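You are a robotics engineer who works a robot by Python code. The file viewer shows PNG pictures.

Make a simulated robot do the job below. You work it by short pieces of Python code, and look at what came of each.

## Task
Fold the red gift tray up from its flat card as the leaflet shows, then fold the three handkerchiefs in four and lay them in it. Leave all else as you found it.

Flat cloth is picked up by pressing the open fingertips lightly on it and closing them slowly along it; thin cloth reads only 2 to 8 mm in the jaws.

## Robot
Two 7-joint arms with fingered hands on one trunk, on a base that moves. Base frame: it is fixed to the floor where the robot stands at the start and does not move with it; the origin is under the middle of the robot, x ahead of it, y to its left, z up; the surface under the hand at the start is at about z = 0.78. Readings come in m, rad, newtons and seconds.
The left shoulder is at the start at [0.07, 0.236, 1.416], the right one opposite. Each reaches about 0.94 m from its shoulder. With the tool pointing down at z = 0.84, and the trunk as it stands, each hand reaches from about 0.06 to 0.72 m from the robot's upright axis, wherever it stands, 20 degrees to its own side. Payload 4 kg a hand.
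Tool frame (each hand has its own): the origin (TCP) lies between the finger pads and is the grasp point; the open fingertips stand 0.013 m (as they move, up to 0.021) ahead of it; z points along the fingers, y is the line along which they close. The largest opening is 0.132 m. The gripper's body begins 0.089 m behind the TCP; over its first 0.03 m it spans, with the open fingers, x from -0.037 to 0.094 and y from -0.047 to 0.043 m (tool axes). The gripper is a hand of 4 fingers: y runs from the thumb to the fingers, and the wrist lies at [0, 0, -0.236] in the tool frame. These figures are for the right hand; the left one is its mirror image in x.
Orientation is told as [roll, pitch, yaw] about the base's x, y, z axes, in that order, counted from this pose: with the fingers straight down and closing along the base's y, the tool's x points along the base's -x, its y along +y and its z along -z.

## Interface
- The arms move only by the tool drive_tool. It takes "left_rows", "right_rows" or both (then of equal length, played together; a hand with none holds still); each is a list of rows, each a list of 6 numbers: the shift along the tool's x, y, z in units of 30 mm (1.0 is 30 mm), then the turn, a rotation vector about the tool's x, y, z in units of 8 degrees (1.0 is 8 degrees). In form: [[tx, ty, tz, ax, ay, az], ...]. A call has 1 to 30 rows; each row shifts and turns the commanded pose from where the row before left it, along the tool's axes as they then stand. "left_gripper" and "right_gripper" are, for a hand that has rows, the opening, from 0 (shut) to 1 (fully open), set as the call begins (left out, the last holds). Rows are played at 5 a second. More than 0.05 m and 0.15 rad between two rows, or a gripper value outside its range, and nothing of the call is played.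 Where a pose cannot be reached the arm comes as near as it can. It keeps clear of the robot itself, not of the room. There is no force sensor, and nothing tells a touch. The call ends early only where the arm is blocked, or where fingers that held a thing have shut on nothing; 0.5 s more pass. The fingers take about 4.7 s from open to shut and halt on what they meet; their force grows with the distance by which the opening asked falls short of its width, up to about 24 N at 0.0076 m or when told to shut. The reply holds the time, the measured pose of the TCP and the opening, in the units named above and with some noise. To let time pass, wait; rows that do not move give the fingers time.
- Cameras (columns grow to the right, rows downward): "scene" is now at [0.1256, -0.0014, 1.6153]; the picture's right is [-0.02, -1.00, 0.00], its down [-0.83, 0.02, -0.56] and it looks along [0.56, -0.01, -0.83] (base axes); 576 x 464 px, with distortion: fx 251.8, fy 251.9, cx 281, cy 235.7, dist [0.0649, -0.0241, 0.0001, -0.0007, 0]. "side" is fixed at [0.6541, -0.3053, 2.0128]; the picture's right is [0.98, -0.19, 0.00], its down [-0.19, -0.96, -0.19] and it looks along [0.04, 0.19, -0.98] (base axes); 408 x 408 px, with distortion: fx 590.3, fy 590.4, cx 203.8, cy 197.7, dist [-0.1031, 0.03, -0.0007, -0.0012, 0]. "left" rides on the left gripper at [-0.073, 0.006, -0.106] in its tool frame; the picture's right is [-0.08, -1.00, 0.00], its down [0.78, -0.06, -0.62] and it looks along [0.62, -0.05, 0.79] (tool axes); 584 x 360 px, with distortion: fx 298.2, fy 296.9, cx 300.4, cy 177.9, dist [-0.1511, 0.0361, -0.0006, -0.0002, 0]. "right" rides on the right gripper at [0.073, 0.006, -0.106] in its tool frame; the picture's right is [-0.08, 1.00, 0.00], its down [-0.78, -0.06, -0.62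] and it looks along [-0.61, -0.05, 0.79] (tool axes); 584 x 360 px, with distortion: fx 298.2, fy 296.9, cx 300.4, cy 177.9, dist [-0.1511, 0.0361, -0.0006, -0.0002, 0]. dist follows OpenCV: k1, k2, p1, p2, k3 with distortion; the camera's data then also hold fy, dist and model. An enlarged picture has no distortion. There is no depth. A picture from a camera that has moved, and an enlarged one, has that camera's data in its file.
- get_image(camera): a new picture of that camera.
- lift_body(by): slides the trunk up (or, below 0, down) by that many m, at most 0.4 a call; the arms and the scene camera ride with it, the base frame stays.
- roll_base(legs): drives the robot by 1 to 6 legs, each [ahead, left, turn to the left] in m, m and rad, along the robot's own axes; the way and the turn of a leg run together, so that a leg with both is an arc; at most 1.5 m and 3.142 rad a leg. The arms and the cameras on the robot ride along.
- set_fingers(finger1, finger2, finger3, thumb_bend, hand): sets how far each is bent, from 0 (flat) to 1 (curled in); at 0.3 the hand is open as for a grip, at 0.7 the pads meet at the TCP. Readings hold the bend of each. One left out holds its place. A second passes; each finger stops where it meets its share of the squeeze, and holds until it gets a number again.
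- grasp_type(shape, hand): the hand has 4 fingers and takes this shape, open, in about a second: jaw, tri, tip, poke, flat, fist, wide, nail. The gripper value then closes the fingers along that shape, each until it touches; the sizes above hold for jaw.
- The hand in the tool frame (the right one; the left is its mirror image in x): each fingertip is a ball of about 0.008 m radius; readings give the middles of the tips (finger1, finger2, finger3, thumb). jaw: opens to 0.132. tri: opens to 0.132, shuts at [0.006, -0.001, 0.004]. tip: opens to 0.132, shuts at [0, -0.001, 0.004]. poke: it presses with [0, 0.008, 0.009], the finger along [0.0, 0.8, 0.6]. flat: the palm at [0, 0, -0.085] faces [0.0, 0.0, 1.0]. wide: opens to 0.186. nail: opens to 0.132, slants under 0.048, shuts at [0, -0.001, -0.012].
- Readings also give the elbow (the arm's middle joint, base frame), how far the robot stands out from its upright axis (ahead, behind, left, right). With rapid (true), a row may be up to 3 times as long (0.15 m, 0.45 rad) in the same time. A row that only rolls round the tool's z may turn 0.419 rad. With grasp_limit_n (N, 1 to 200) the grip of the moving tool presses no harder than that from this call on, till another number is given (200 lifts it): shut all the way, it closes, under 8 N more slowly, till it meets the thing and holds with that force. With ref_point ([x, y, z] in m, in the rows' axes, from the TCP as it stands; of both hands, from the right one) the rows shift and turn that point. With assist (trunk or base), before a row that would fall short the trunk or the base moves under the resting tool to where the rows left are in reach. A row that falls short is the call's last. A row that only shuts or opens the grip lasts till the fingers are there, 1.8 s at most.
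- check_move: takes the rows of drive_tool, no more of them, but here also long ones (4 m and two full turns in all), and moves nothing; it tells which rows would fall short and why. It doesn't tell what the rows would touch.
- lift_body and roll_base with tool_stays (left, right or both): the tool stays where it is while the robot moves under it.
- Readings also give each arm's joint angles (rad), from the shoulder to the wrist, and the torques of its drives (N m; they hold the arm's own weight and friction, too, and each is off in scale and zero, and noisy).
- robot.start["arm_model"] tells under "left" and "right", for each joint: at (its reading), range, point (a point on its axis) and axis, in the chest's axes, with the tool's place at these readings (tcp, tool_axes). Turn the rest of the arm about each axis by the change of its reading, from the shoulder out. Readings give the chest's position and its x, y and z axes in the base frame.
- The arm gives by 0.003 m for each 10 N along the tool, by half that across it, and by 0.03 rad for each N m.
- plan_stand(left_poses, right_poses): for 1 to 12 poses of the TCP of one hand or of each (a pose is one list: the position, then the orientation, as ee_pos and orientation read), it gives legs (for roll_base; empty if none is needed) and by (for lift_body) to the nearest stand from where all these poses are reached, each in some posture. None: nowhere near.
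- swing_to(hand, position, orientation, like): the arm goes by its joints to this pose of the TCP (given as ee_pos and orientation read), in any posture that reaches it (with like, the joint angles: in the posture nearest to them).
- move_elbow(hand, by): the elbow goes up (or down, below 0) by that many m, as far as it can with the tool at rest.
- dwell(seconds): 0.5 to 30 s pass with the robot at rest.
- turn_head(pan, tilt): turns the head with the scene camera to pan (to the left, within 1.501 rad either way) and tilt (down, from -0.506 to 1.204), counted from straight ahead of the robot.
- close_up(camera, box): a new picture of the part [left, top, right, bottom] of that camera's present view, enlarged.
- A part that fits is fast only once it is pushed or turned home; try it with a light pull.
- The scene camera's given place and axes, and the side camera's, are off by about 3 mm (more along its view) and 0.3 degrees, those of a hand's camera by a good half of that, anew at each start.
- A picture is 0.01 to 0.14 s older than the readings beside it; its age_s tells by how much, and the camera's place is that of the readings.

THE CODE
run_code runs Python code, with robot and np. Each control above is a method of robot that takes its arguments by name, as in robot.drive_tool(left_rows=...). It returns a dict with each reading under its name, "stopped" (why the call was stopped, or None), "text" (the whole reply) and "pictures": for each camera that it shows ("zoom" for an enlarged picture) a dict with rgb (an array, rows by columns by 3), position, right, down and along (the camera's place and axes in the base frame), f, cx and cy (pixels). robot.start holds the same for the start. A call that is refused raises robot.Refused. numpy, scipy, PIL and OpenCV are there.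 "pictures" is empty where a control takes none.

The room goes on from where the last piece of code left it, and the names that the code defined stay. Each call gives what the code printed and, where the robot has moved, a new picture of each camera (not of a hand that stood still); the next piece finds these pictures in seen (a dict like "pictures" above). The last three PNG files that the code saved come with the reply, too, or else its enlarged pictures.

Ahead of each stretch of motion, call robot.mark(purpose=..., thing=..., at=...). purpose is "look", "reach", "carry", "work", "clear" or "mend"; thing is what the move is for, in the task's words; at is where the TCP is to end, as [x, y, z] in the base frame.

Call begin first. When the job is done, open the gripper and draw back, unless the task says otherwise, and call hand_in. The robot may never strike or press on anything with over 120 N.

Request:
begin()

```text
The code runs in /workdir/runs/start0.
clock: 0.0
left_ee_pos: [0.5953, 0.1972, 1.0023]
left_orientation: [0.005, 0.002, 0.002]
left_gripper_width: 0.1317
left_shape: jaw
left_bend: [0.3, 0.3, 0.3, 0.3]
left_fingertips: [[-0.0228, 0.0729, 0.0048], [0.0007, 0.0746, 0.0057], [0.0225, 0.0734, 0.0052], [-0.0004, -0.0765, 0.0035]]
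left_joint angles: [0.471, 0.002, -0.131, 1.529, 0.133, -2.0, 1.569]
left_joint torques: [12.28, -0.77, 0.67, 10.75, -0.01, 0.19, -0.09]
left_elbow: [0.2551, 0.2322, 1.121]
right_ee_pos: [0.3807, -0.1445, 0.9263]
right_orientation: [0.0, 0.008, 0.0]
right_gripper_width: 0.1319
right_shape: jaw
right_bend: [0.3, 0.3, 0.3, 0.3]
right_fingertips: [[0.0225, 0.0745, 0.0042], [0.0002, 0.0743, 0.0051], [-0.0231, 0.0738, 0.0048], [-0.0004, -0.0751, 0.0042]]
right_joint angles: [-0.168, -0.01, -0.222, 2.086, -0.129, -1.934, -1.23]
right_joint torques: [5.92, -2.77, -0.68, 7.64, 0.06, -0.03, 0.01]
right_elbow: [0.0429, -0.225, 1.0687]
trunk travel left (down, up): [-0.895, 0.045]
robot x, y, heading: [-0.0014, -0.0015, -0.005]
stands out: [0.7, 0.29, 0.29, 0.29]
chest position: [0.0037, 0.0, 1.4159]
chest axes: [[1.0, 0.0, -0.0026], [0.0, 1.0, -0.0001], [0.0026, 0.0001, 1.0]]
head pan, tilt: [-0.023, 0.972]
at 0 s; pictures: scene, right, left, side
```

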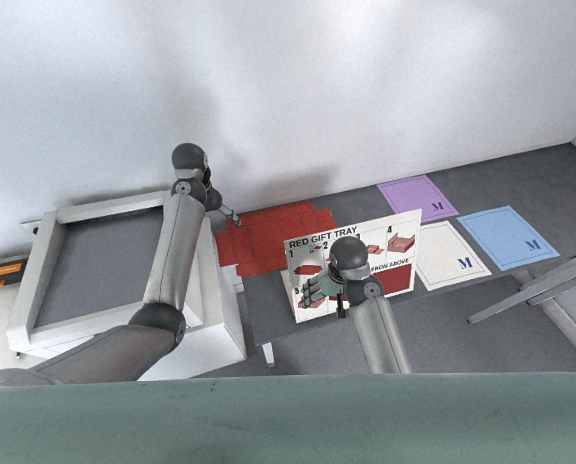

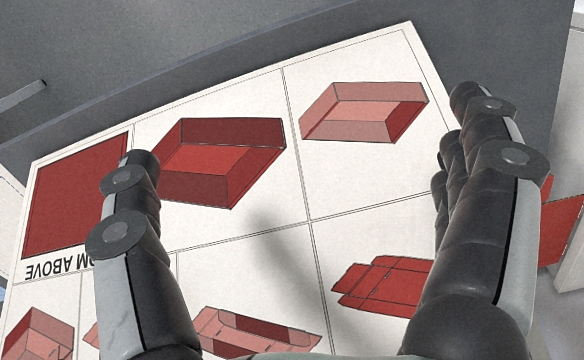

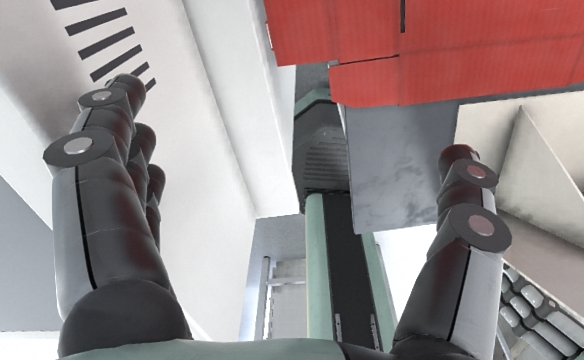

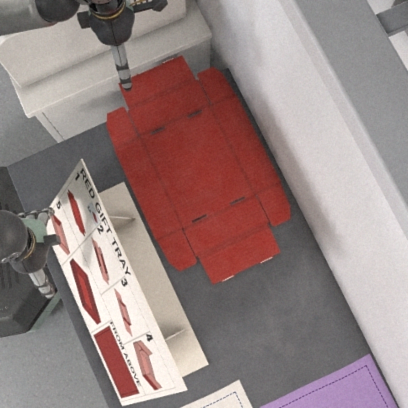

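```python
import numpy as np, cv2
from PIL import Image
print(robot.start.keys())
for k,v in robot.start['pictures'].items():
    print(k,{a:(b if a!='rgb' else b.shape) for a,b in v.items()})
print(robot.start['arm_model'])
z=robot.close_up(camera='scene',box=[275,200,435,330]); Image.fromarray(z['pictures']['zoom']['rgb']).save('a.png')
print({a:(b if a!='rgb' else b.shape) for a,b in z['pictures']['zoom'].items()})
z=robot.close_up(camera='side',box=[80,40,320,300]); Image.fromarray(z['pictures']['zoom']['rgb']).save('b.png')
z=robot.close_up(camera='side',box=[0,150,240,408]); Image.fromarray(z['pictures']['zoom']['rgb']).save('c.png')
```

```text
dict_keys(['stopped', 'text', 'clock', 'left_ee_pos', 'left_orientation', 'left_gripper_width', 'left_shape', 'left_bend', 'left_fingertips', 'left_joint angles', 'left_joint torques', 'left_elbow', 'right_ee_pos', 'right_orientation', 'right_gripper_width', 'right_shape', 'right_bend', 'right_fingertips', 'right_joint angles', 'right_joint torques', 'right_elbow', 'trunk travel left (down, up)', 'robot x, y, heading', 'stands out', 'chest position', 'chest axes', 'head pan, tilt', 'pictures', 'arm_model'])
scene {'position': array([ 1.2560e-01, -1.4000e-03,  1.6153e+00]), 'right': array([-2.190e-02, -9.998e-01,  2.000e-04]), 'down': array([-0.8275,  0.018 , -0.5612]), 'along': array([ 0.561 , -0.0124, -0.8277]), 'f': 251.8, 'cx': 281.0, 'cy': 235.7, 'fy': 251.9, 'dist': array([ 0.0649, -0.0241,  0.0001, -0.0007,  0.    ]), 'model': 'radial', 'age_s': 0.026, 'rgb': (464, 576, 3)}
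right {'position': array([ 0.3082, -0.1397,  1.0325]), 'right': array([ 0.0781,  0.997 , -0.0017]), 'down': array([ 0.7905, -0.0609,  0.6094]), 'along': array([ 0.6075, -0.0488, -0.7928]), 'f': 298.2, 'cx': 300.4, 'cy': 177.9, 'fy': 296.9, 'dist': array([-0.1511,  0.0361, -0.0006, -0.0002,  0.    ]), 'model': 'radial', 'age_s': 0.049, 'rgb': (360, 584, 3)}
left {'position': array([0.669 , 0.2027, 1.1087]), 'right': array([ 0.0787, -0.9969, -0.0051]), 'down': array([-0.7833, -0.0651,  0.6182]), 'along': array([-0.6166, -0.0447, -0.786 ]), 'f': 298.2, 'cx': 300.4, 'cy': 177.9, 'fy': 296.9, 'dist': array([-0.1511,  0.0361, -0.0006, -0.0002,  0.    ]), 'model': 'radial', 'age_s': 0.047, 'rgb': (360, 584, 3)}
side {'position': array([ 0.6541, -0.3053,  2.0128]), 'right': array([ 0.9819, -0.1894,  0.    ]), 'down': array([-0.1859, -0.9638, -0.1909]), 'along': array([ 0.0362,  0.1875, -0.9816]), 'f': 590.3, 'cx': 203.8, 'cy': 197.7, 'fy': 590.4, 'dist': array([-0.1031,  0.03  , -0.0007, -0.0012,  0.    ]), 'model': 'radial', 'age_s': 0.047, 'rgb': (408, 408, 3)}
{'left': {'at': [0.47124, 0.0014, -0.13107, 1.52891, 0.13195, -1.9998, 1.56818], 'range': [[-1.15192, 2.96706], [-0.40143, 2.56563], [-2.56563, 2.56563], [0.03491, 2.51327], [-1.46608, 1.46608], [-2.00713, 2.00713], [-3.00197, 3.00197]], 'point': [[0.0663, 0.1621, 0.0005], [0.0663, 0.2353, 0.0005], [0.1138, 0.2355, -0.0922], [0.2525, 0.2318, -0.2944], [0.5179, 0.1954, -0.2068], [0.5892, 0.1955, -0.1739], [0.5894, 0.1958, -0.2289]], 'axis': [[0.0, -1.0, -0.0001], [0.8898, -0.0001, 0.4563], [-0.4563, -0.0015, 0.8898], [-0.1156, -0.9914, -0.061], [-0.419, -0.007, 0.908], [0.0039, -1.0, -0.0059], [-0.0033, -0.0059, 1.0]], 'slides': [False, False, False, False, False, False, False], 'tcp': [0.59, 0.1969, -0.4102], 'tool_axes':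 [[-1.0, -0.0013, -0.0033], [-0.0013, 1.0, 0.0059], [0.0033, 0.0059, -1.0]]}, 'right': {'at': [-0.16685, -0.011, -0.22218, 2.08584, -0.12968, -1.93417, -1.23116], 'range': [[-1.15192, 2.96706], [-0.40143, 2.56563], [-2.56563, 2.56563], [0.03491, 2.51327], [-1.46608, 1.46608], [-2.00713, 2.00713], [-3.00197, 3.00197]], 'point': [[0.0663, -0.1624, 0.0004], [0.0663, -0.2357, 0.0004], [0.0492, -0.2345, -0.1024], [0.0397, -0.2249, -0.3472], [0.3074, -0.169, -0.2787], [0.3767, -0.1446, -0.251], [0.3765, -0.1446, -0.306]], 'axis': [[0.0, -1.0, -0.0001], [-0.9865, 0.0, 0.1635], [-0.1635, 0.0111, -0.9865], [0.2157, -0.9753, -0.0467], [0.332, 0.1182, -0.9359], [0.3327, -0.943, -0.0011], [-0.0035, 0.0, -1.0]], 'slides': [False, False, False, False, False, False, False], 'tcp': [0.3758, -0.1446, -0.4874], 'tool_axes': [[-1.0, 0.0006, 0.0035], [0.0006, 1.0, 0.0], [-0.0035, 0.0, -1.0]]}}
{'position': array([ 1.2560e-01, -1.4000e-03,  1.6153e+00]), 'right': array([-2.190e-02, -9.998e-01,  2.000e-04]), 'down': array([-0.8275,  0.018 , -0.5612]), 'along': array([ 0.561 , -0.0124, -0.8277]), 'f': 899.0, 'cx': 28.9, 'cy': 127.0, 'age_s': 0.026, 'rgb': (461, 576, 3)}
at 0 s; pictures: a.png, b.png, c.png
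```

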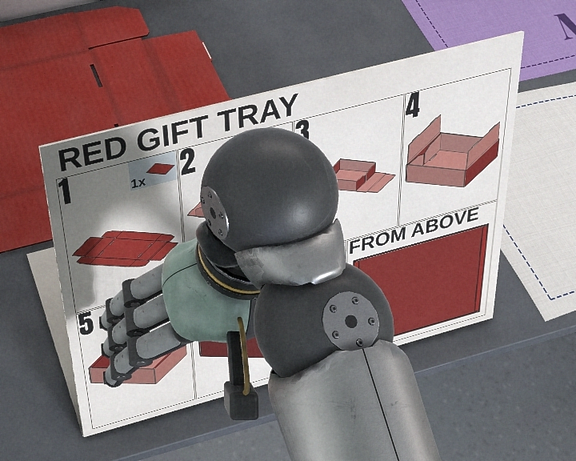

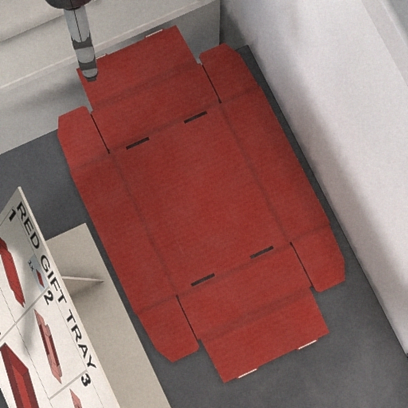

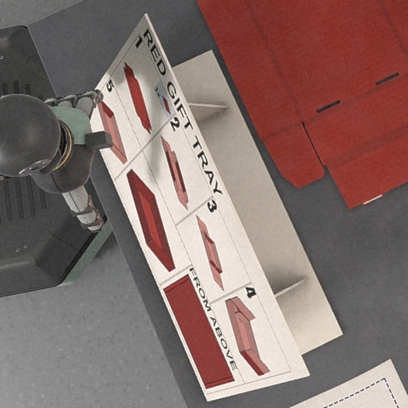

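```python
def K_of(p):
    return np.array([[p['f'],0,p['cx']],[0,p.get('fy',p['f']),p['cy']],[0,0,1.]])
def R_of(p):
    return np.array([p['right'],p['down'],p['along']],float)
def ray(p,uv):
    uv=np.array(uv,float).reshape(-1,1,2)
    d=p.get('dist',None)
    n=cv2.undistortPointsIter(uv,K_of(p),np.array(d if d is not None else np.zeros(5),float),None,None,(3,50,1e-9)).reshape(-1,2)
    v=np.c_[n,np.ones(len(n))]@R_of(p)
    return v/np.linalg.norm(v,axis=1,keepdims=True)
def onz(p,uv,z):
    v=ray(p,uv); o=np.array(p['position'])
    return o+v*((z-o[2])/v[:,2])[:,None]
def proj(p,P):
    P=np.array(P,float).reshape(-1,3)
    c=(P-np.array(p['position']))@R_of(p).T
    d=p.get('dist',None)
    uv,_=cv2.projectPoints(c,np.zeros(3),np.zeros(3),K_of(p),np.array(d if d is not None else np.zeros(5),float))
    return uv.reshape(-1,2)
def tri(ps,uvs):
    A=np.zeros((3,3));b=np.zeros(3);L=[]
    for p,uv in zip(ps,uvs):
        v=ray(p,uv)[0];o=np.array(p['position']);M=np.eye(3)-np.outer(v,v);A+=M;b+=M@o;L.append((M,o))
    X=np.linalg.solve(A,b)
    return X,[float(np.linalg.norm(M@(X-o))) for M,o in L]
def zoom(cam,box,fn=None,scale=2):
    z=robot.close_up(camera=cam,box=list(box))['pictures']['zoom']
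    if fn:
        im=Image.fromarray(z['rgb'])
        if scale!=1: im=im.resize((im.width*scale,im.height*scale),Image.BICUBIC)
        im.save(fn)
    return z
S0=robot.start['pictures']
z1=zoom('right',[0,0,584,360],None)
Image.fromarray(z1['rgb'][::-1,::-1]).resize((1168,720),Image.BICUBIC).save('a.png')
z2=zoom('scene',[350,190,430,260],'b.png',1)
z3=zoom('scene',[360,150,576,310],'c.png',2)
```

```text
at 0 s; pictures: a.png, b.png, c.png
```

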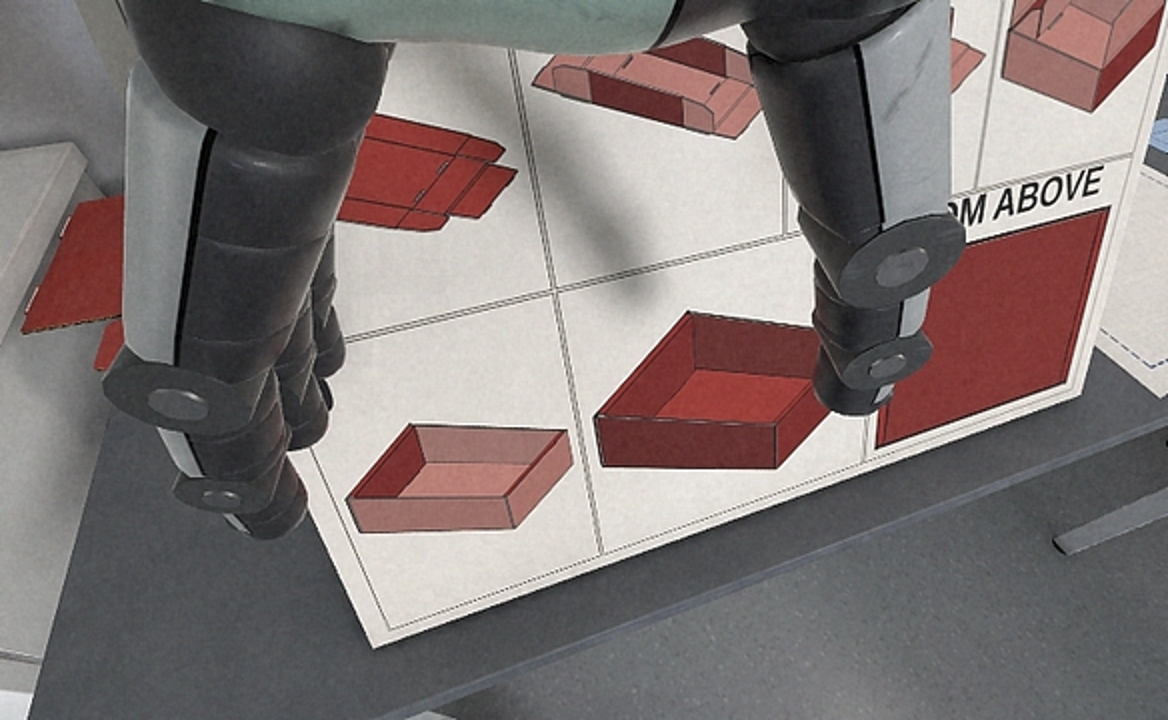

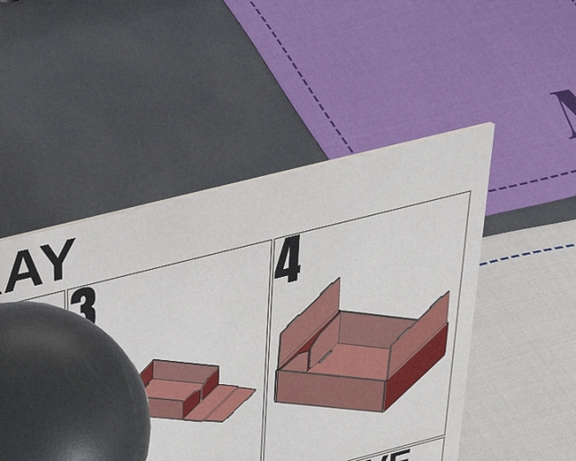

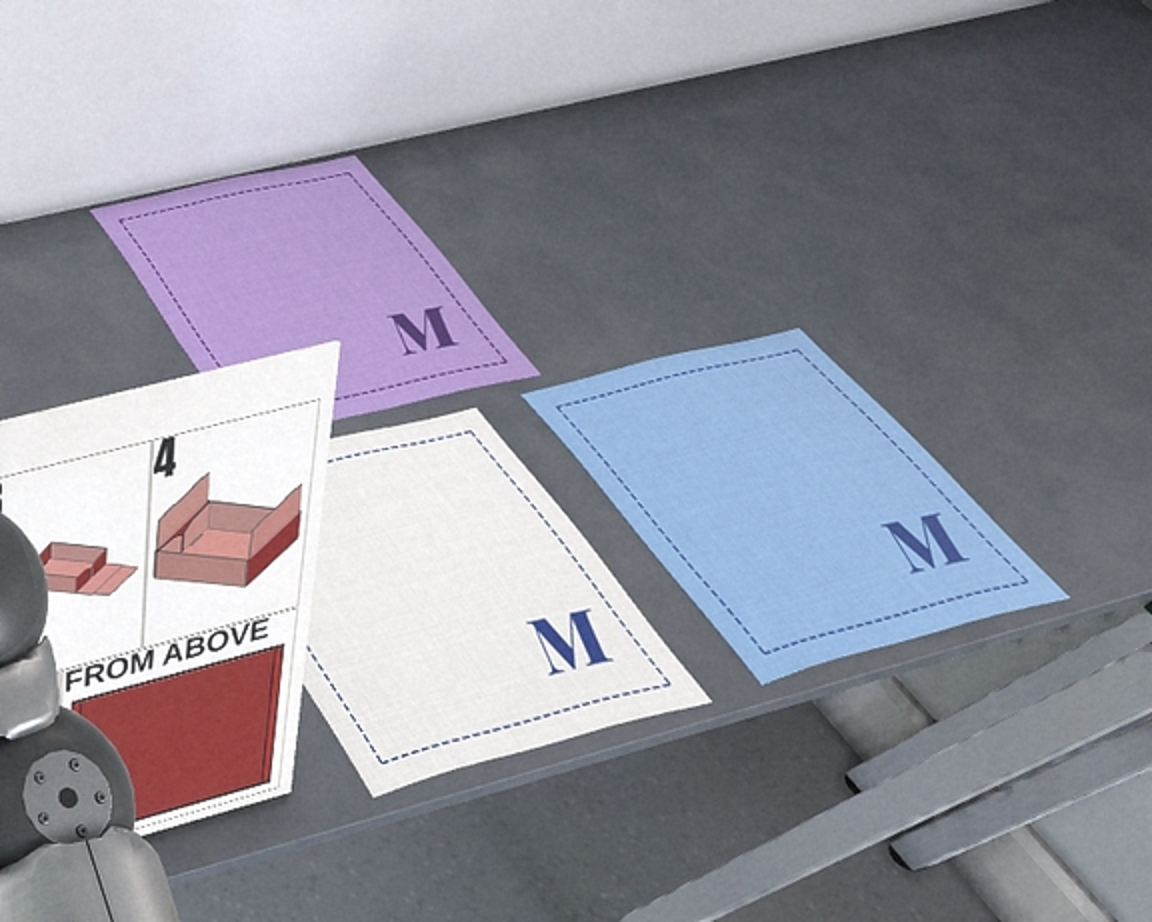

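```python
def rect(p,z,x0,x1,y0,y1,res=0.001,O=np.zeros(2),th=0.,grid=0.05):
    # top view: up = +x(local), left=+y(local)
    xs=np.arange(x1,x0,-res); ys=np.arange(y1,y0,-res)
    X,Y=np.meshgrid(xs,ys,indexing='ij')
    c,s=np.cos(th),np.sin(th)
    P=np.stack([O[0]+c*X-s*Y,O[1]+s*X+c*Y,np.full_like(X,z)],-1).reshape(-1,3)
    cam=(P-np.array(p['position']))@R_of(p).T
    zc=np.maximum(cam[:,2],1e-3); xn=cam[:,0]/zc; yn=cam[:,1]/zc
    d=p.get('dist',None); d=np.zeros(5) if d is None else d
    r2=xn*xn+yn*yn; k=1+d[0]*r2+d[1]*r2*r2
    xd=xn*k+2*d[2]*xn*yn+d[3]*(r2+2*xn*xn); yd=yn*k+d[2]*(r2+2*yn*yn)+2*d[3]*xn*yn
    u=p['f']*xd+p['cx']; v=p.get('fy',p['f'])*yd+p['cy']
    bad=(cam[:,2]<0.01)|(r2>3.0); u[bad]=-100
    im=cv2.remap(p['rgb'],u.reshape(X.shape).astype('f4'),v.reshape(X.shape).astype('f4'),cv2.INTER_CUBIC)
    im=np.ascontiguousarray(im)
    if grid:
        ov=im.copy()
        for x in np.arange(np.ceil(x0/grid)*grid,x1,grid):
            r=int(round((x1-x)/res)); cv2.line(ov,(0,r),(im.shape[1],r),(0,255,0),1); cv2.putText(im,'%.2f'%x,(2,r-2),0,0.4,(255,255,0),1);cv2.putText(ov,'%.2f'%x,(2,r-2),0,0.4,(255,255,0),1)
        for y in np.arange(np.ceil(y0/grid)*grid,y1,grid):
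            q=int(round((y1-y)/res)); cv2.line(ov,(q,0),(q,im.shape[0]),(0,255,0),1); cv2.putText(im,'%.2f'%y,(q+2,12),0,0.4,(255,255,0),1);cv2.putText(ov,'%.2f'%y,(q+2,12),0,0.4,(255,255,0),1)
        im=cv2.addWeighted(im,0.75,ov,0.25,0)
    return im
def save(im,fn): Image.fromarray(im).save(fn)
zs=zoom('scene',[190,120,576,380])
save(rect(zs,0.78,0.2,1.1,-1.2,0.4,0.00125,grid=0.1),'a.png')
zd=zoom('side',[0,0,408,408])
save(rect(zd,0.78,0.25,1.1,-0.55,0.4,0.001,grid=0.1),'b.png')
save(cv2.resize(zoom('scene',[200,180,350,300])['rgb'],None,fx=2,fy=2,interpolation=cv2.INTER_CUBIC),'c.png')
```

```text
at 0 s; pictures: a.png, b.png, c.png
```

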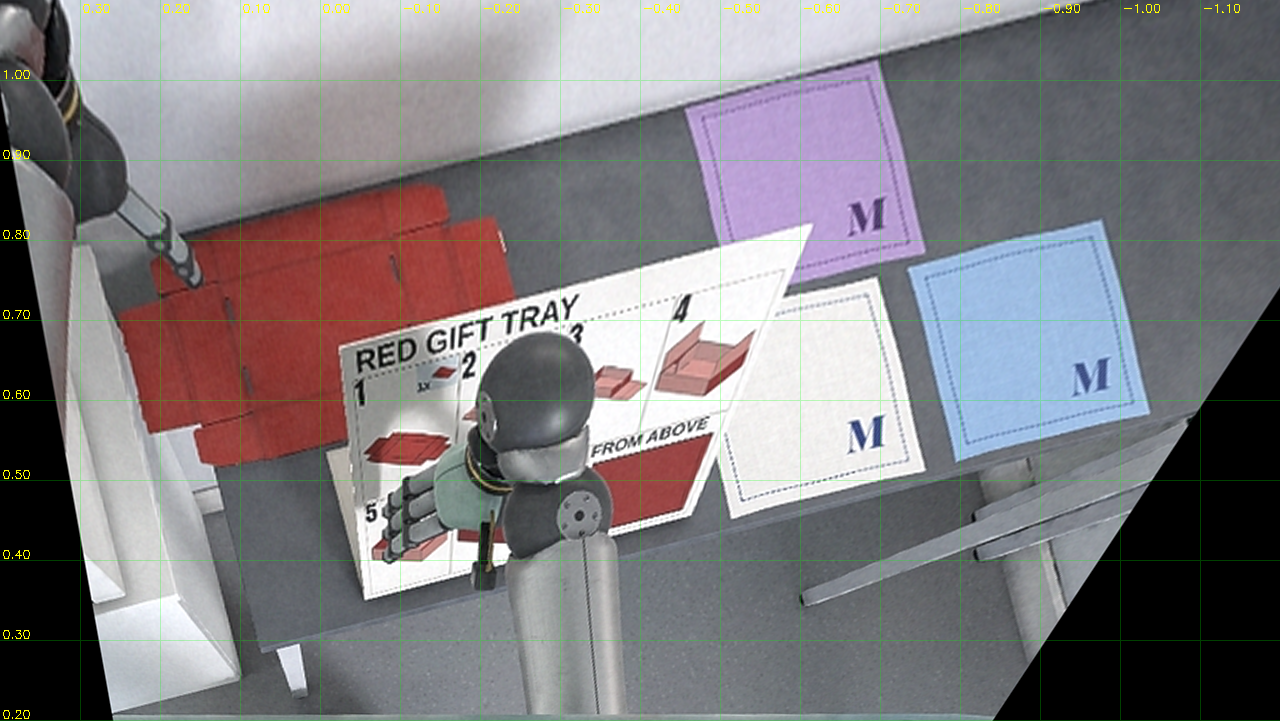

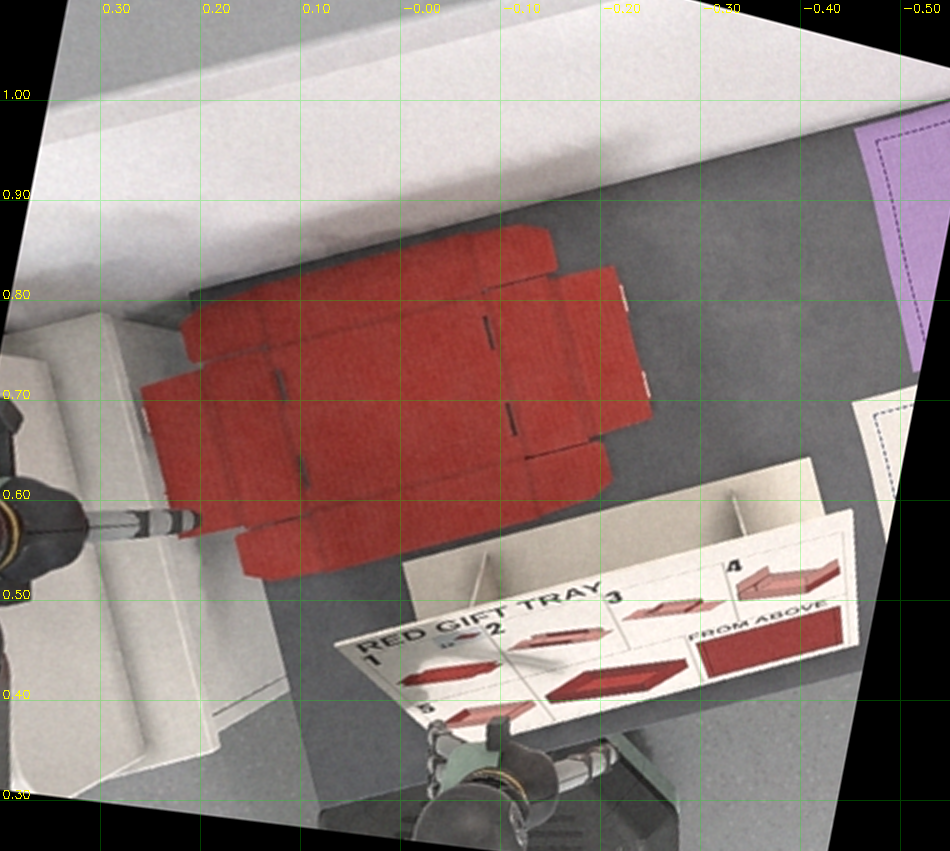

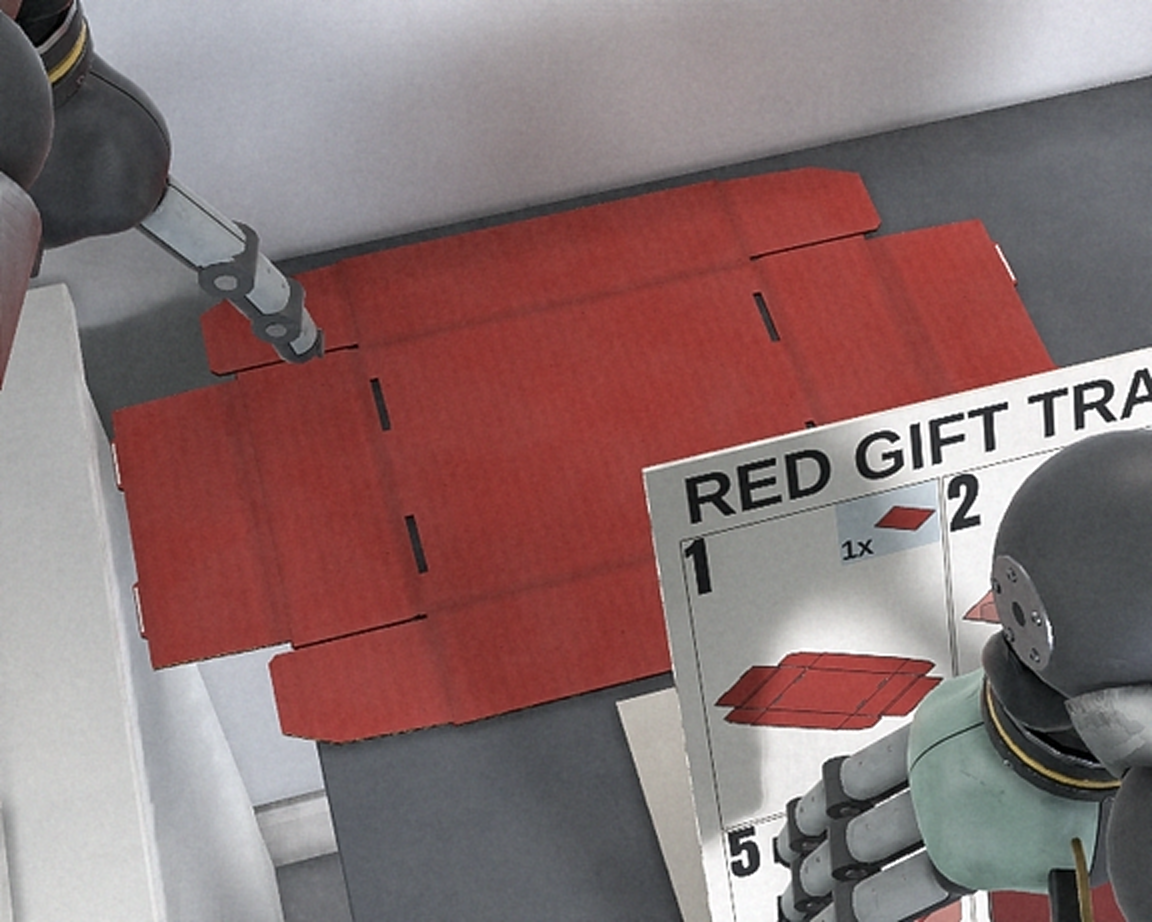

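```python
def big(p,fn,s=2):
    save(cv2.resize(p['rgb'],None,fx=s,fy=s,interpolation=cv2.INTER_CUBIC),fn)
zA=zoom('left',[250,0,450,130]); big(zA,'a.png')
zB=zoom('side',[95,45,245,195]); big(zB,'b.png')
zC=zoom('side',[155,150,305,300]); big(zC,'c.png')
print(zA['rgb'].shape,zB['rgb'].shape)
```

```text
(359, 584, 3) (408, 408, 3)
at 0 s; pictures: a.png, b.png, c.png
```

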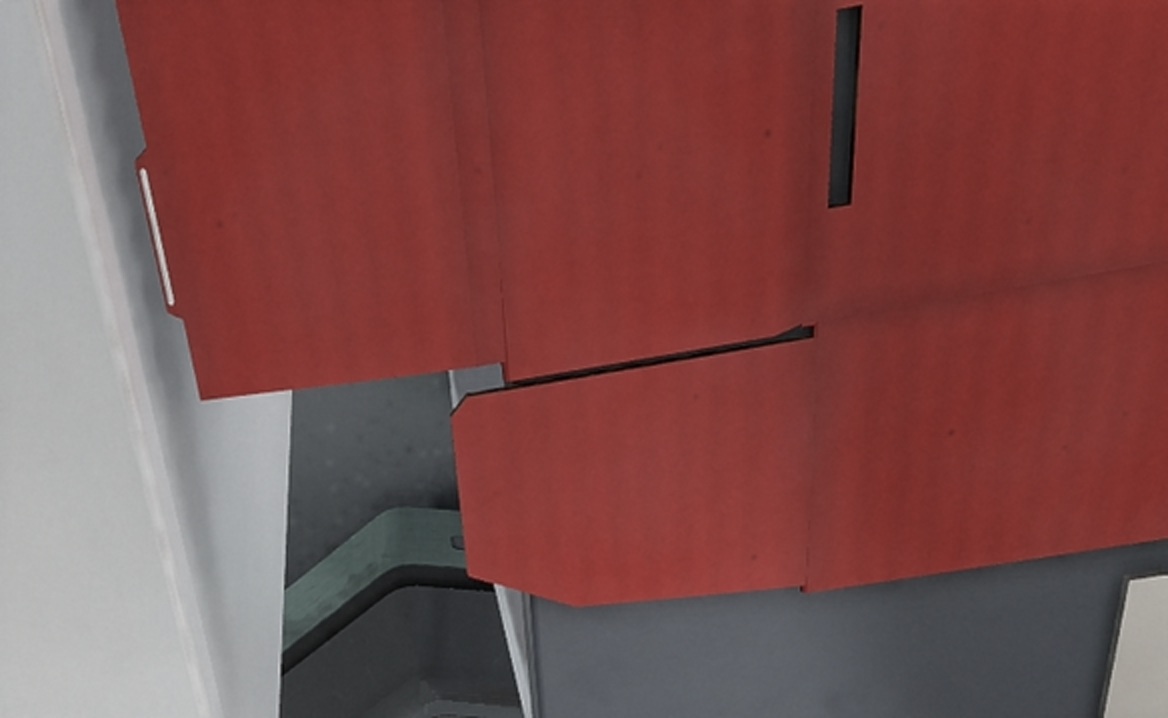

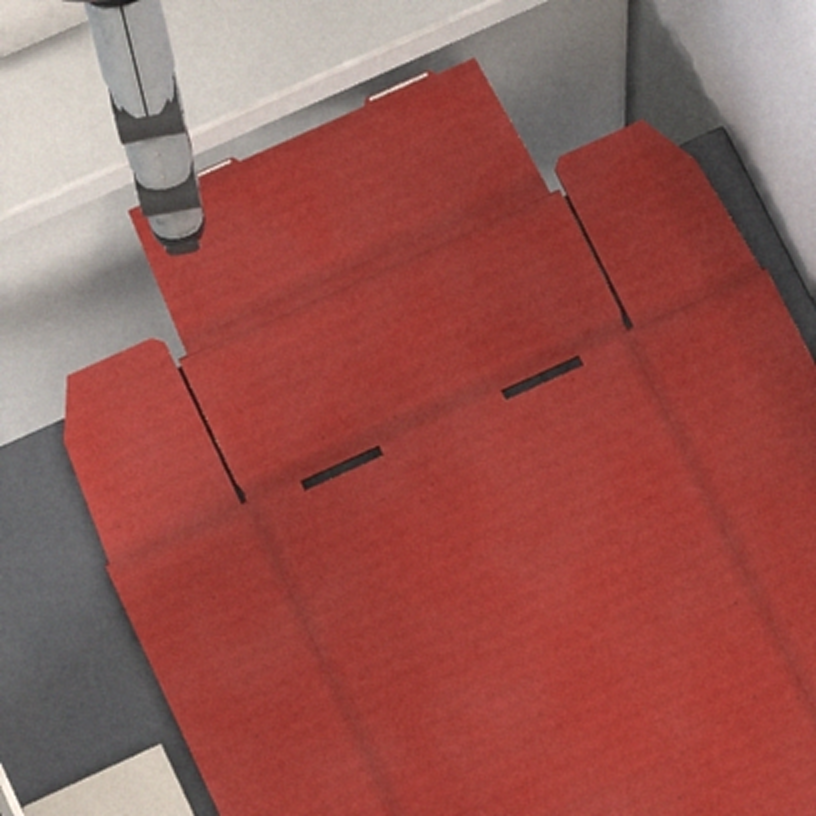

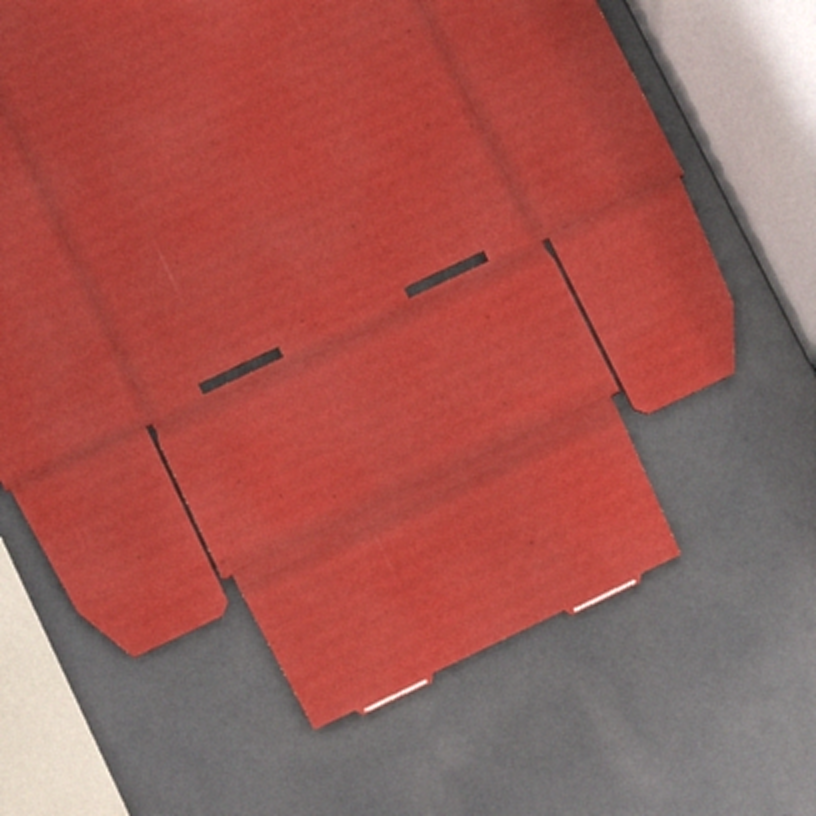

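```python
def h(u,v,s=2): return [(u+0.5)/s-0.5,(v+0.5)/s-0.5]
zS=zoom('scene',[200,180,350,300])
pts={
'slot NL near-out':[(zA,h(829,207)),(zB,h(302,482)),(zS,h(417,572))],
'slot NL far-in':[(zA,h(861,5)),(zB,h(383,455)),(zS,h(414,514))],
'slot FL near-out':[(zB,h(502,391)),(zS,h(382,430))],
'slot FR far':[(zC,h(484,251)),(zS,h(753,294))],
'innerL near corner':[(zA,h(201,400)),(zB,h(129,210)),(zS,h(155,668))],
'innerL far corner':[(zB,h(475,58)),(zS,h(113,411))],
'ear NL tip outer':[(zA,h(468,574)),(zB,h(67,376)),(zS,h(283,733))],
'ear NL outer2':[(zA,h(578,606)),(zB,h(65,437)),(zS,h(332,742))],
'near wall L corner':[(zA,h(803,592)),(zB,h(107,567)),(zS,h(453,724))],
'ear FL tip outer':[(zB,h(641,121)),(zS,h(201,317))],
'ear FL tip inner':[(zB,h(557,161)),(zS,h(210,367))],
'far wall R corner':[(zC,h(684,176)),(zS,h(718,180))],
'ear FR tip outer':[(zC,h(733,374)),(zS,h(860,174))],
'ear FR tip inner':[(zC,h(648,414)),(zS,h(881,223))],
'innerR far corner':[(zC,h(680,554)),(zS,h(980,219))],
'notch FR':[(zC,h(545,240)),(zS,h(751,258))],
'notch NL':[(zA,h(814,331)),(zB,h(243,501)),(zS,h(426,616))],
'notch FL':[(zB,h(629,328)),(zS,h(358,346))],
'stand corner':[(zA,h(1128,579)),(zB,h(160,744)),(zS,h(616,701))],
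}
TH=np.radians(14.3)
def toT(P,th=None):
    th=TH if th is None else th
    P=np.array(P,float);c,s=np.cos(th),np.sin(th)
    return np.stack([c*P[...,0]+s*P[...,1],-s*P[...,0]+c*P[...,1],P[...,2]],-1)
def toB(P,th=None):
    th=TH if th is None else th
    return toT(P,-th)
np.set_printoptions(precision=4,suppress=True,linewidth=150)
for k,v in pts.items():
    X,e=tri([a for a,b in v],[b for a,b in v]); print(k.ljust(20),X,toT(X),np.round(e,4))
big(zoom('scene',[0,130,290,400]),'a.png')
big(zoom('side',[0,0,408,408]),'b.png',3)
big(zoom('left',[0,0,584,360]),'c.png',2)
```

```text
slot NL near-out     [0.6122 0.0923 0.7744] [ 0.616  -0.0618  0.7744] [0.0012 0.0026 0.0026]
slot NL far-in       [0.6467 0.0963 0.7742] [ 0.6505 -0.0664  0.7742] [0.0018 0.0036 0.0038]
slot FL near-out     [0.6973 0.1138 0.7765] [ 0.7037 -0.062   0.7765] [0.003 0.003]
slot FR far          [ 0.784  -0.0852  0.7754] [ 0.7386 -0.2762  0.7754] [0.0032 0.0032]
innerL near corner   [0.5623 0.2201 0.7728] [0.5992 0.0744 0.7728] [0.0019 0.0037 0.0053]
innerL far corner    [0.7128 0.2568 0.7766] [0.7542 0.0728 0.7766] [0.0041 0.0041]
ear NL tip outer     [0.5259 0.1544 0.7732] [0.5477 0.0197 0.7732] [0.0014 0.0033 0.0042]
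ear NL outer2        [0.5206 0.1284 0.7754] [ 0.5362 -0.0041  0.7754] [0.0012 0.0029 0.0024]
near wall L corner   [0.5285 0.0724 0.7738] [ 0.53   -0.0603  0.7738] [0.0008 0.0023 0.0028]
ear FL tip outer     [0.7752 0.2171 0.7753] [0.8048 0.0189 0.7753] [0.0041 0.0041]
ear FL tip inner     [0.7379 0.2065 0.7789] [0.7661 0.0178 0.7789] [0.0025 0.0025]
far wall R corner    [ 0.8683 -0.0702  0.7741] [ 0.824  -0.2825  0.7741] [0.0032 0.0032]
ear FR tip outer     [ 0.8698 -0.1518  0.7755] [ 0.8053 -0.3619  0.7755] [0.0033 0.0033]
ear FR tip inner     [ 0.8339 -0.1606  0.7743] [ 0.7684 -0.3616  0.7743] [0.0031 0.0031]
innerR far corner    [ 0.8343 -0.2165  0.7758] [ 0.755  -0.4159  0.7758] [0.003 0.003]
notch FR             [ 0.8084 -0.0855  0.7765] [ 0.7622 -0.2826  0.7765] [0.0032 0.0032]
notch NL             [0.5875 0.088  0.7741] [ 0.591  -0.0599  0.7741] [0.0014 0.0036 0.0036]
notch FL             [0.753  0.13   0.7759] [ 0.7618 -0.06    0.7759] [0.0036 0.0036]
stand corner         [ 0.5381 -0.0047  0.7753] [ 0.5203 -0.1374  0.7753] [0.0012 0.003  0.0033]
at 0 s; pictures: a.png, b.png, c.png
```

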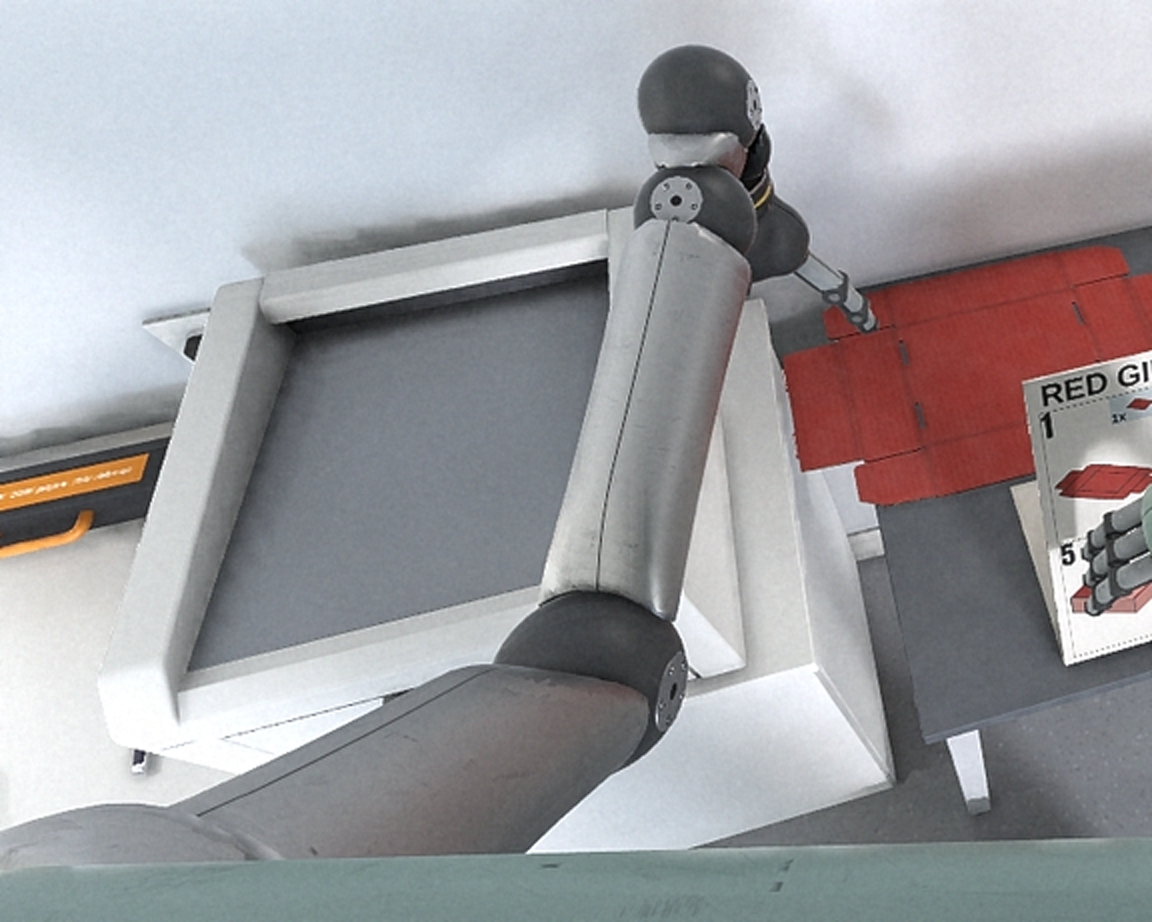

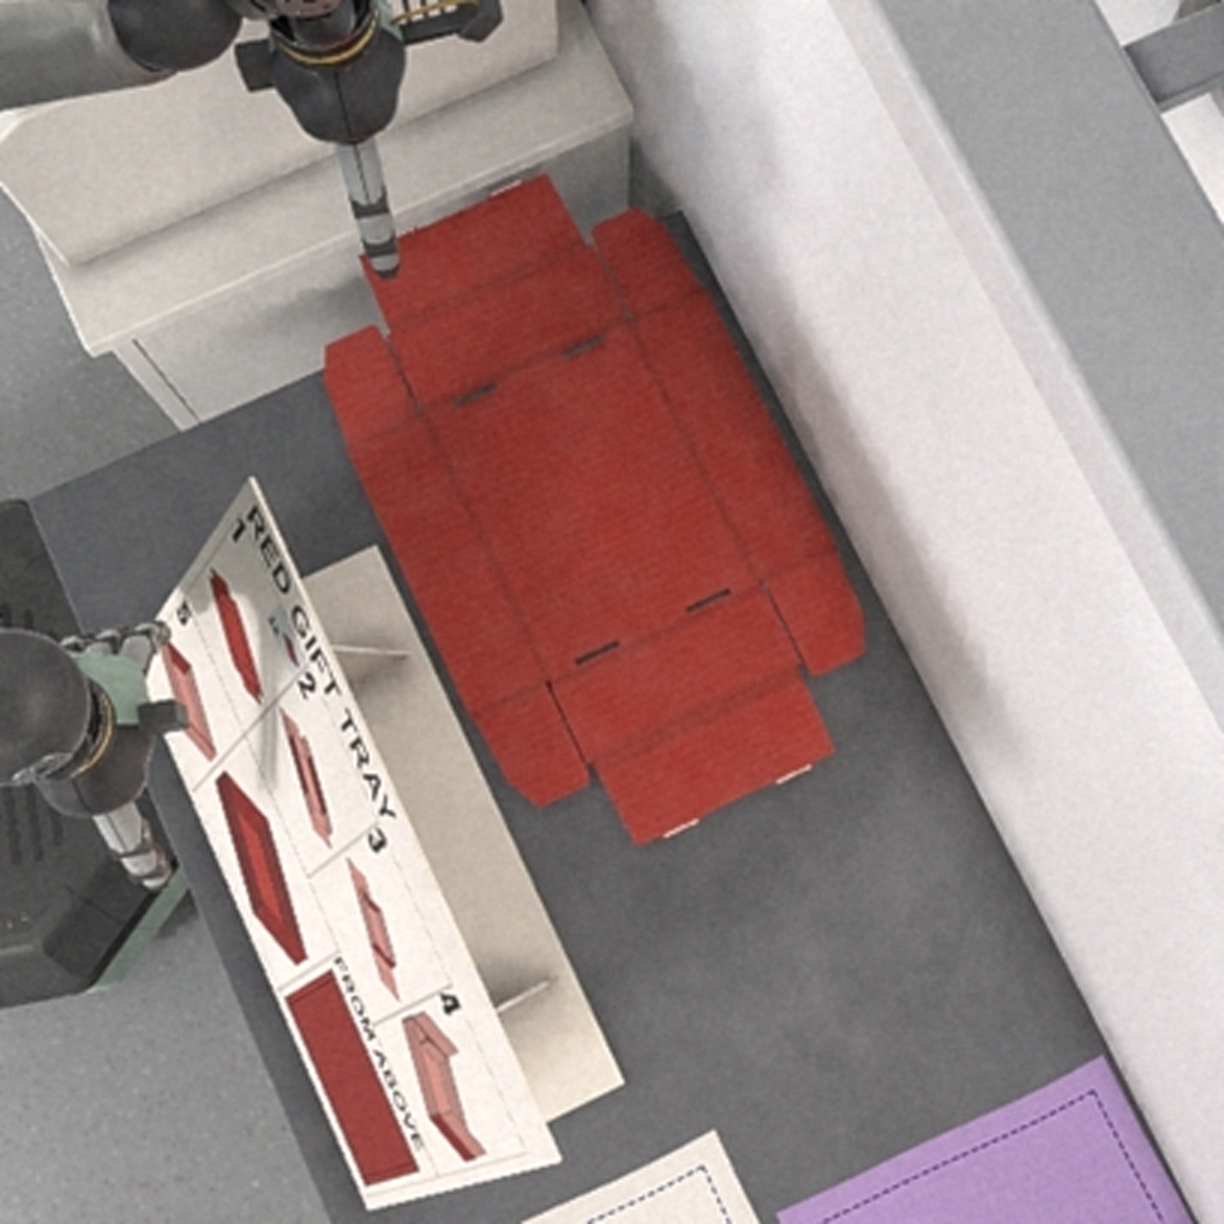

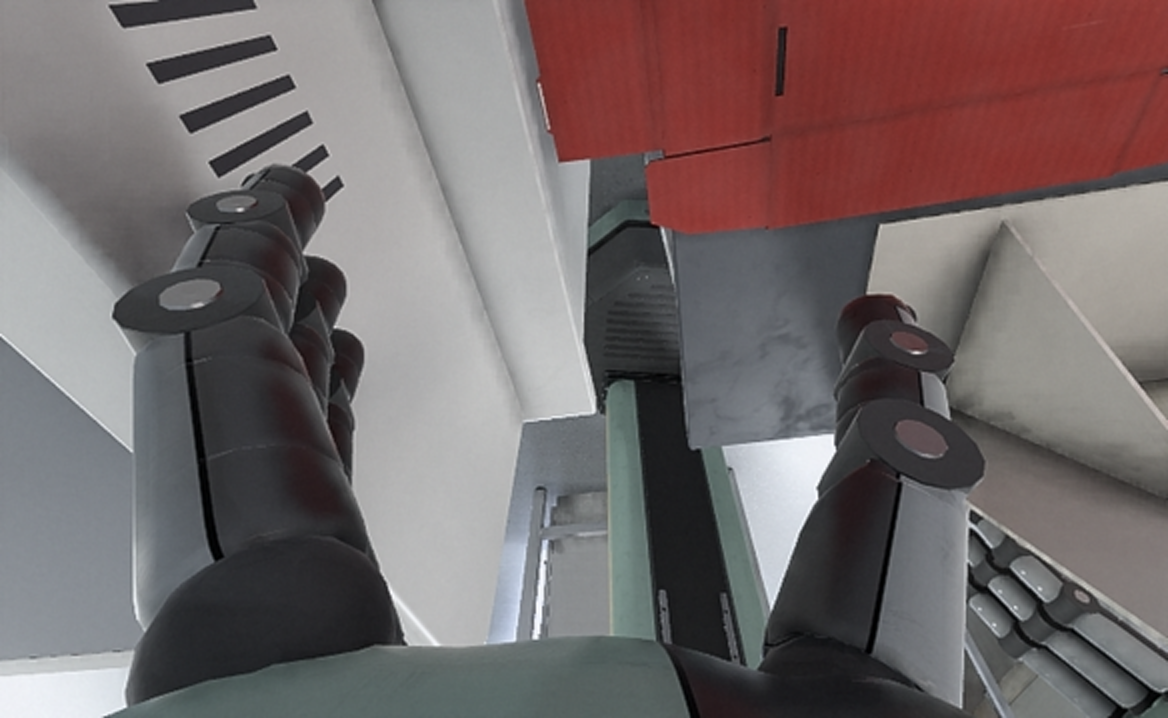

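```python
zs0=zoom('scene',[190,120,576,380]); zsL=zoom('scene',[0,130,290,400]); zd0=zoom('side',[0,0,408,408]); zl0=zoom('left',[0,0,584,360]); zr0=zoom('right',[0,0,584,360])
zLf=zoom('scene',[275,200,435,330])
pts={
'leaf top L':[(zLf,[39,146]),(zd0,h(251,478,3))],
'leaf top R':[(zLf,[523,30]),(zd0,h(561,1162,3))],
'leaf bot R':[(zLf,[494,319]),(zd0,h(367,1209,3))],
'cab corner':[(zsL,h(815,664)),(zd0,h(92,350,3)),(zl0,h(594,411))],
'cab corner far':[(zsL,h(763,298)),(zd0,h(633,112,3))],
'mach base corner':[(zsL,h(744,668)),(zd0,h(72,264,3)),(zl0,h(523,421))],
'table corner':[(zsL,h(924,736)),(zl0,h(690,447))],
}
for k,v in pts.items():
    X,e=tri([a for a,b in v],[b for a,b in v]); print(k.ljust(20),X,toT(X),np.round(e,4))
print(toT(onz(zd0,[h(683,211,3),h(1105,1040,3),h(622,1083,3),h(378,546,3),h(330,375,3),h(40,497,3)],0.772)))
robot.mark(purpose='look',thing='handkerchiefs and the table',at=[0.38,-0.145,0.926])
r=robot.turn_head(pan=-0.95,tilt=0.85)
print(r['text'])
```

```text
leaf top L           [ 0.4972 -0.0156  1.0426] [ 0.4779 -0.1379  1.0426] [0.0019 0.0019]
leaf top R           [ 0.6037 -0.4223  1.0413] [ 0.4807 -0.5583  1.0413] [0.0012 0.0012]
leaf bot R           [ 0.4544 -0.4597  0.7843] [ 0.3268 -0.5577  0.7843] [0.0033 0.0033]
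cab corner           [0.3546 0.1807 0.7885] [0.3882 0.0875 0.7885] [0.004  0.0017 0.0028]
cab corner far       [0.7853 0.2861 0.7943] [0.8316 0.0832 0.7943] [0.0035 0.0035]
mach base corner     [0.3506 0.2431 0.8013] [0.3998 0.149  0.8013] [0.0052 0.0039 0.0023]
table corner         [0.2921 0.0784 0.7687] [0.3025 0.0038 0.7687] [0.0033 0.0033]
[[ 0.838   0.0067  0.772 ]
 [ 0.8376 -0.673   0.772 ]
 [ 0.5207 -0.5557  0.772 ]
 [ 0.5212 -0.1342  0.772 ]
 [ 0.5415  0.0015  0.772 ]
 [ 0.3098  0.0064  0.772 ]]
clock: 1.6
left_ee_pos: [0.5954, 0.1973, 1.0024]
left_orientation: [0.005, 0.004, 0.002]
left_gripper_width: 0.1317
left_shape: jaw
left_bend: [0.3, 0.3, 0.3, 0.3]
left_fingertips: [[-0.0228, 0.0729, 0.0048], [0.0007, 0.0746, 0.0057], [0.0225, 0.0734, 0.0052], [-0.0004, -0.0765, 0.0035]]
left_joint angles: [0.473, 0.002, -0.131, 1.527, 0.133, -2.0, 1.567]
left_joint torques: [12.15, -0.89, 0.74, 10.81, 0.01, 0.19, -0.14]
left_elbow: [0.2559, 0.2319, 1.1212]
right_ee_pos: [0.3807, -0.1444, 0.9266]
right_orientation: [0.0, 0.01, 0.0]
right_gripper_width: 0.1319
right_shape: jaw
right_bend: [0.3, 0.3, 0.3, 0.3]
right_fingertips: [[0.0225, 0.0745, 0.0042], [0.0002, 0.0743, 0.0051], [-0.0231, 0.0738, 0.0048], [-0.0004, -0.0751, 0.0042]]
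right_joint angles: [-0.166, -0.012, -0.222, 2.086, -0.129, -1.936, -1.23]
right_joint torques: [5.78, -2.51, -0.71, 7.71, 0.08, -0.05, 0.01]
right_elbow: [0.0429, -0.225, 1.0687]
trunk travel left (down, up): [-0.895, 0.045]
robot x, y, heading: [-0.0014, -0.0015, -0.005]
stands out: [0.7, 0.29, 0.29, 0.29]
chest position: [0.0038, -0.0001, 1.4159]
chest axes: [[1.0, 0.0, -0.0027], [0.0, 1.0, -0.0001], [0.0027, 0.0001, 1.0]]
head pan, tilt: [-0.951, 0.852]
at 2 s; pictures: scene, side, 021_zoom.png, 022_zoom.png, 023_zoom.png
```

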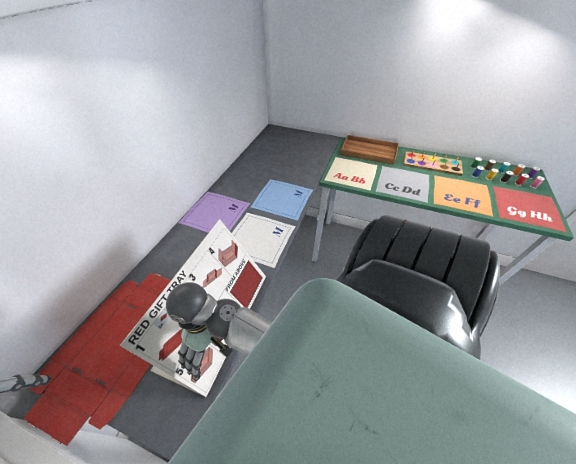

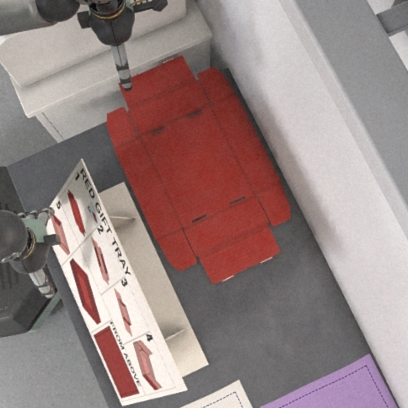

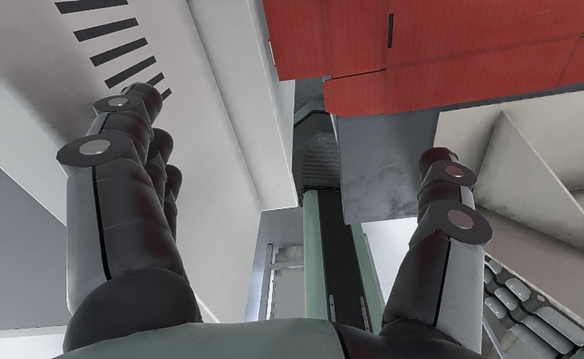

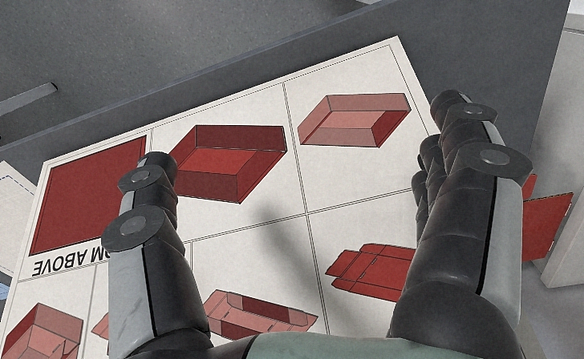

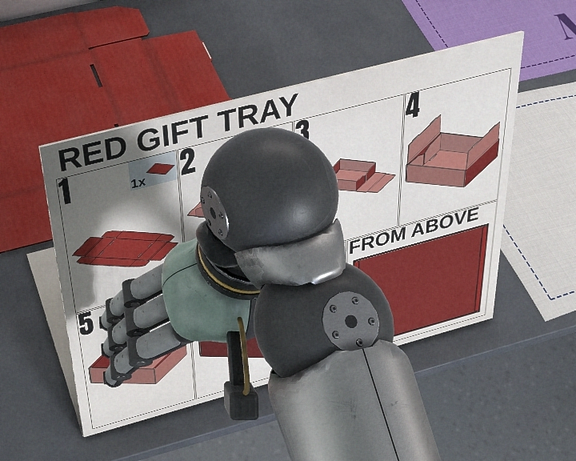

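```python
zR=zoom('scene',[160,100,576,330])
im=rect(zR,0.772,-0.6,1.0,-2.0,-0.3,0.0016,th=TH,grid=0.1); save(im,'a.png')
a=zoom('scene',[15,360,65,405])['rgb']; b=zoom('side',[105,60,145,100])['rgb']; c=zoom('left',[420,130,520,200])['rgb']; d=zoom('right',[100,130,200,200])['rgb']
e=zoom('scene',[170,335,230,385])['rgb']; f=zoom('side',[15,255,75,315])['rgb']
def tile(ims,fn,cols=2,w=584,hh=440):
    rows=(len(ims)+cols-1)//cols
    o=np.zeros((rows*hh,cols*w,3),'u1')
    for i,m in enumerate(ims):
        s=min(w/m.shape[1],hh/m.shape[0]); mm=cv2.resize(m,None,fx=s,fy=s,interpolation=cv2.INTER_CUBIC)[:hh,:w]
        o[(i//cols)*hh:(i//cols)*hh+mm.shape[0],(i%cols)*w:(i%cols)*w+mm.shape[1]]=mm
    save(o,fn)
tile([a,b,c,d,e,f],'b.png')
big(zR,'c.png')
```

```text
at 2 s; pictures: a.png, b.png, c.png
```

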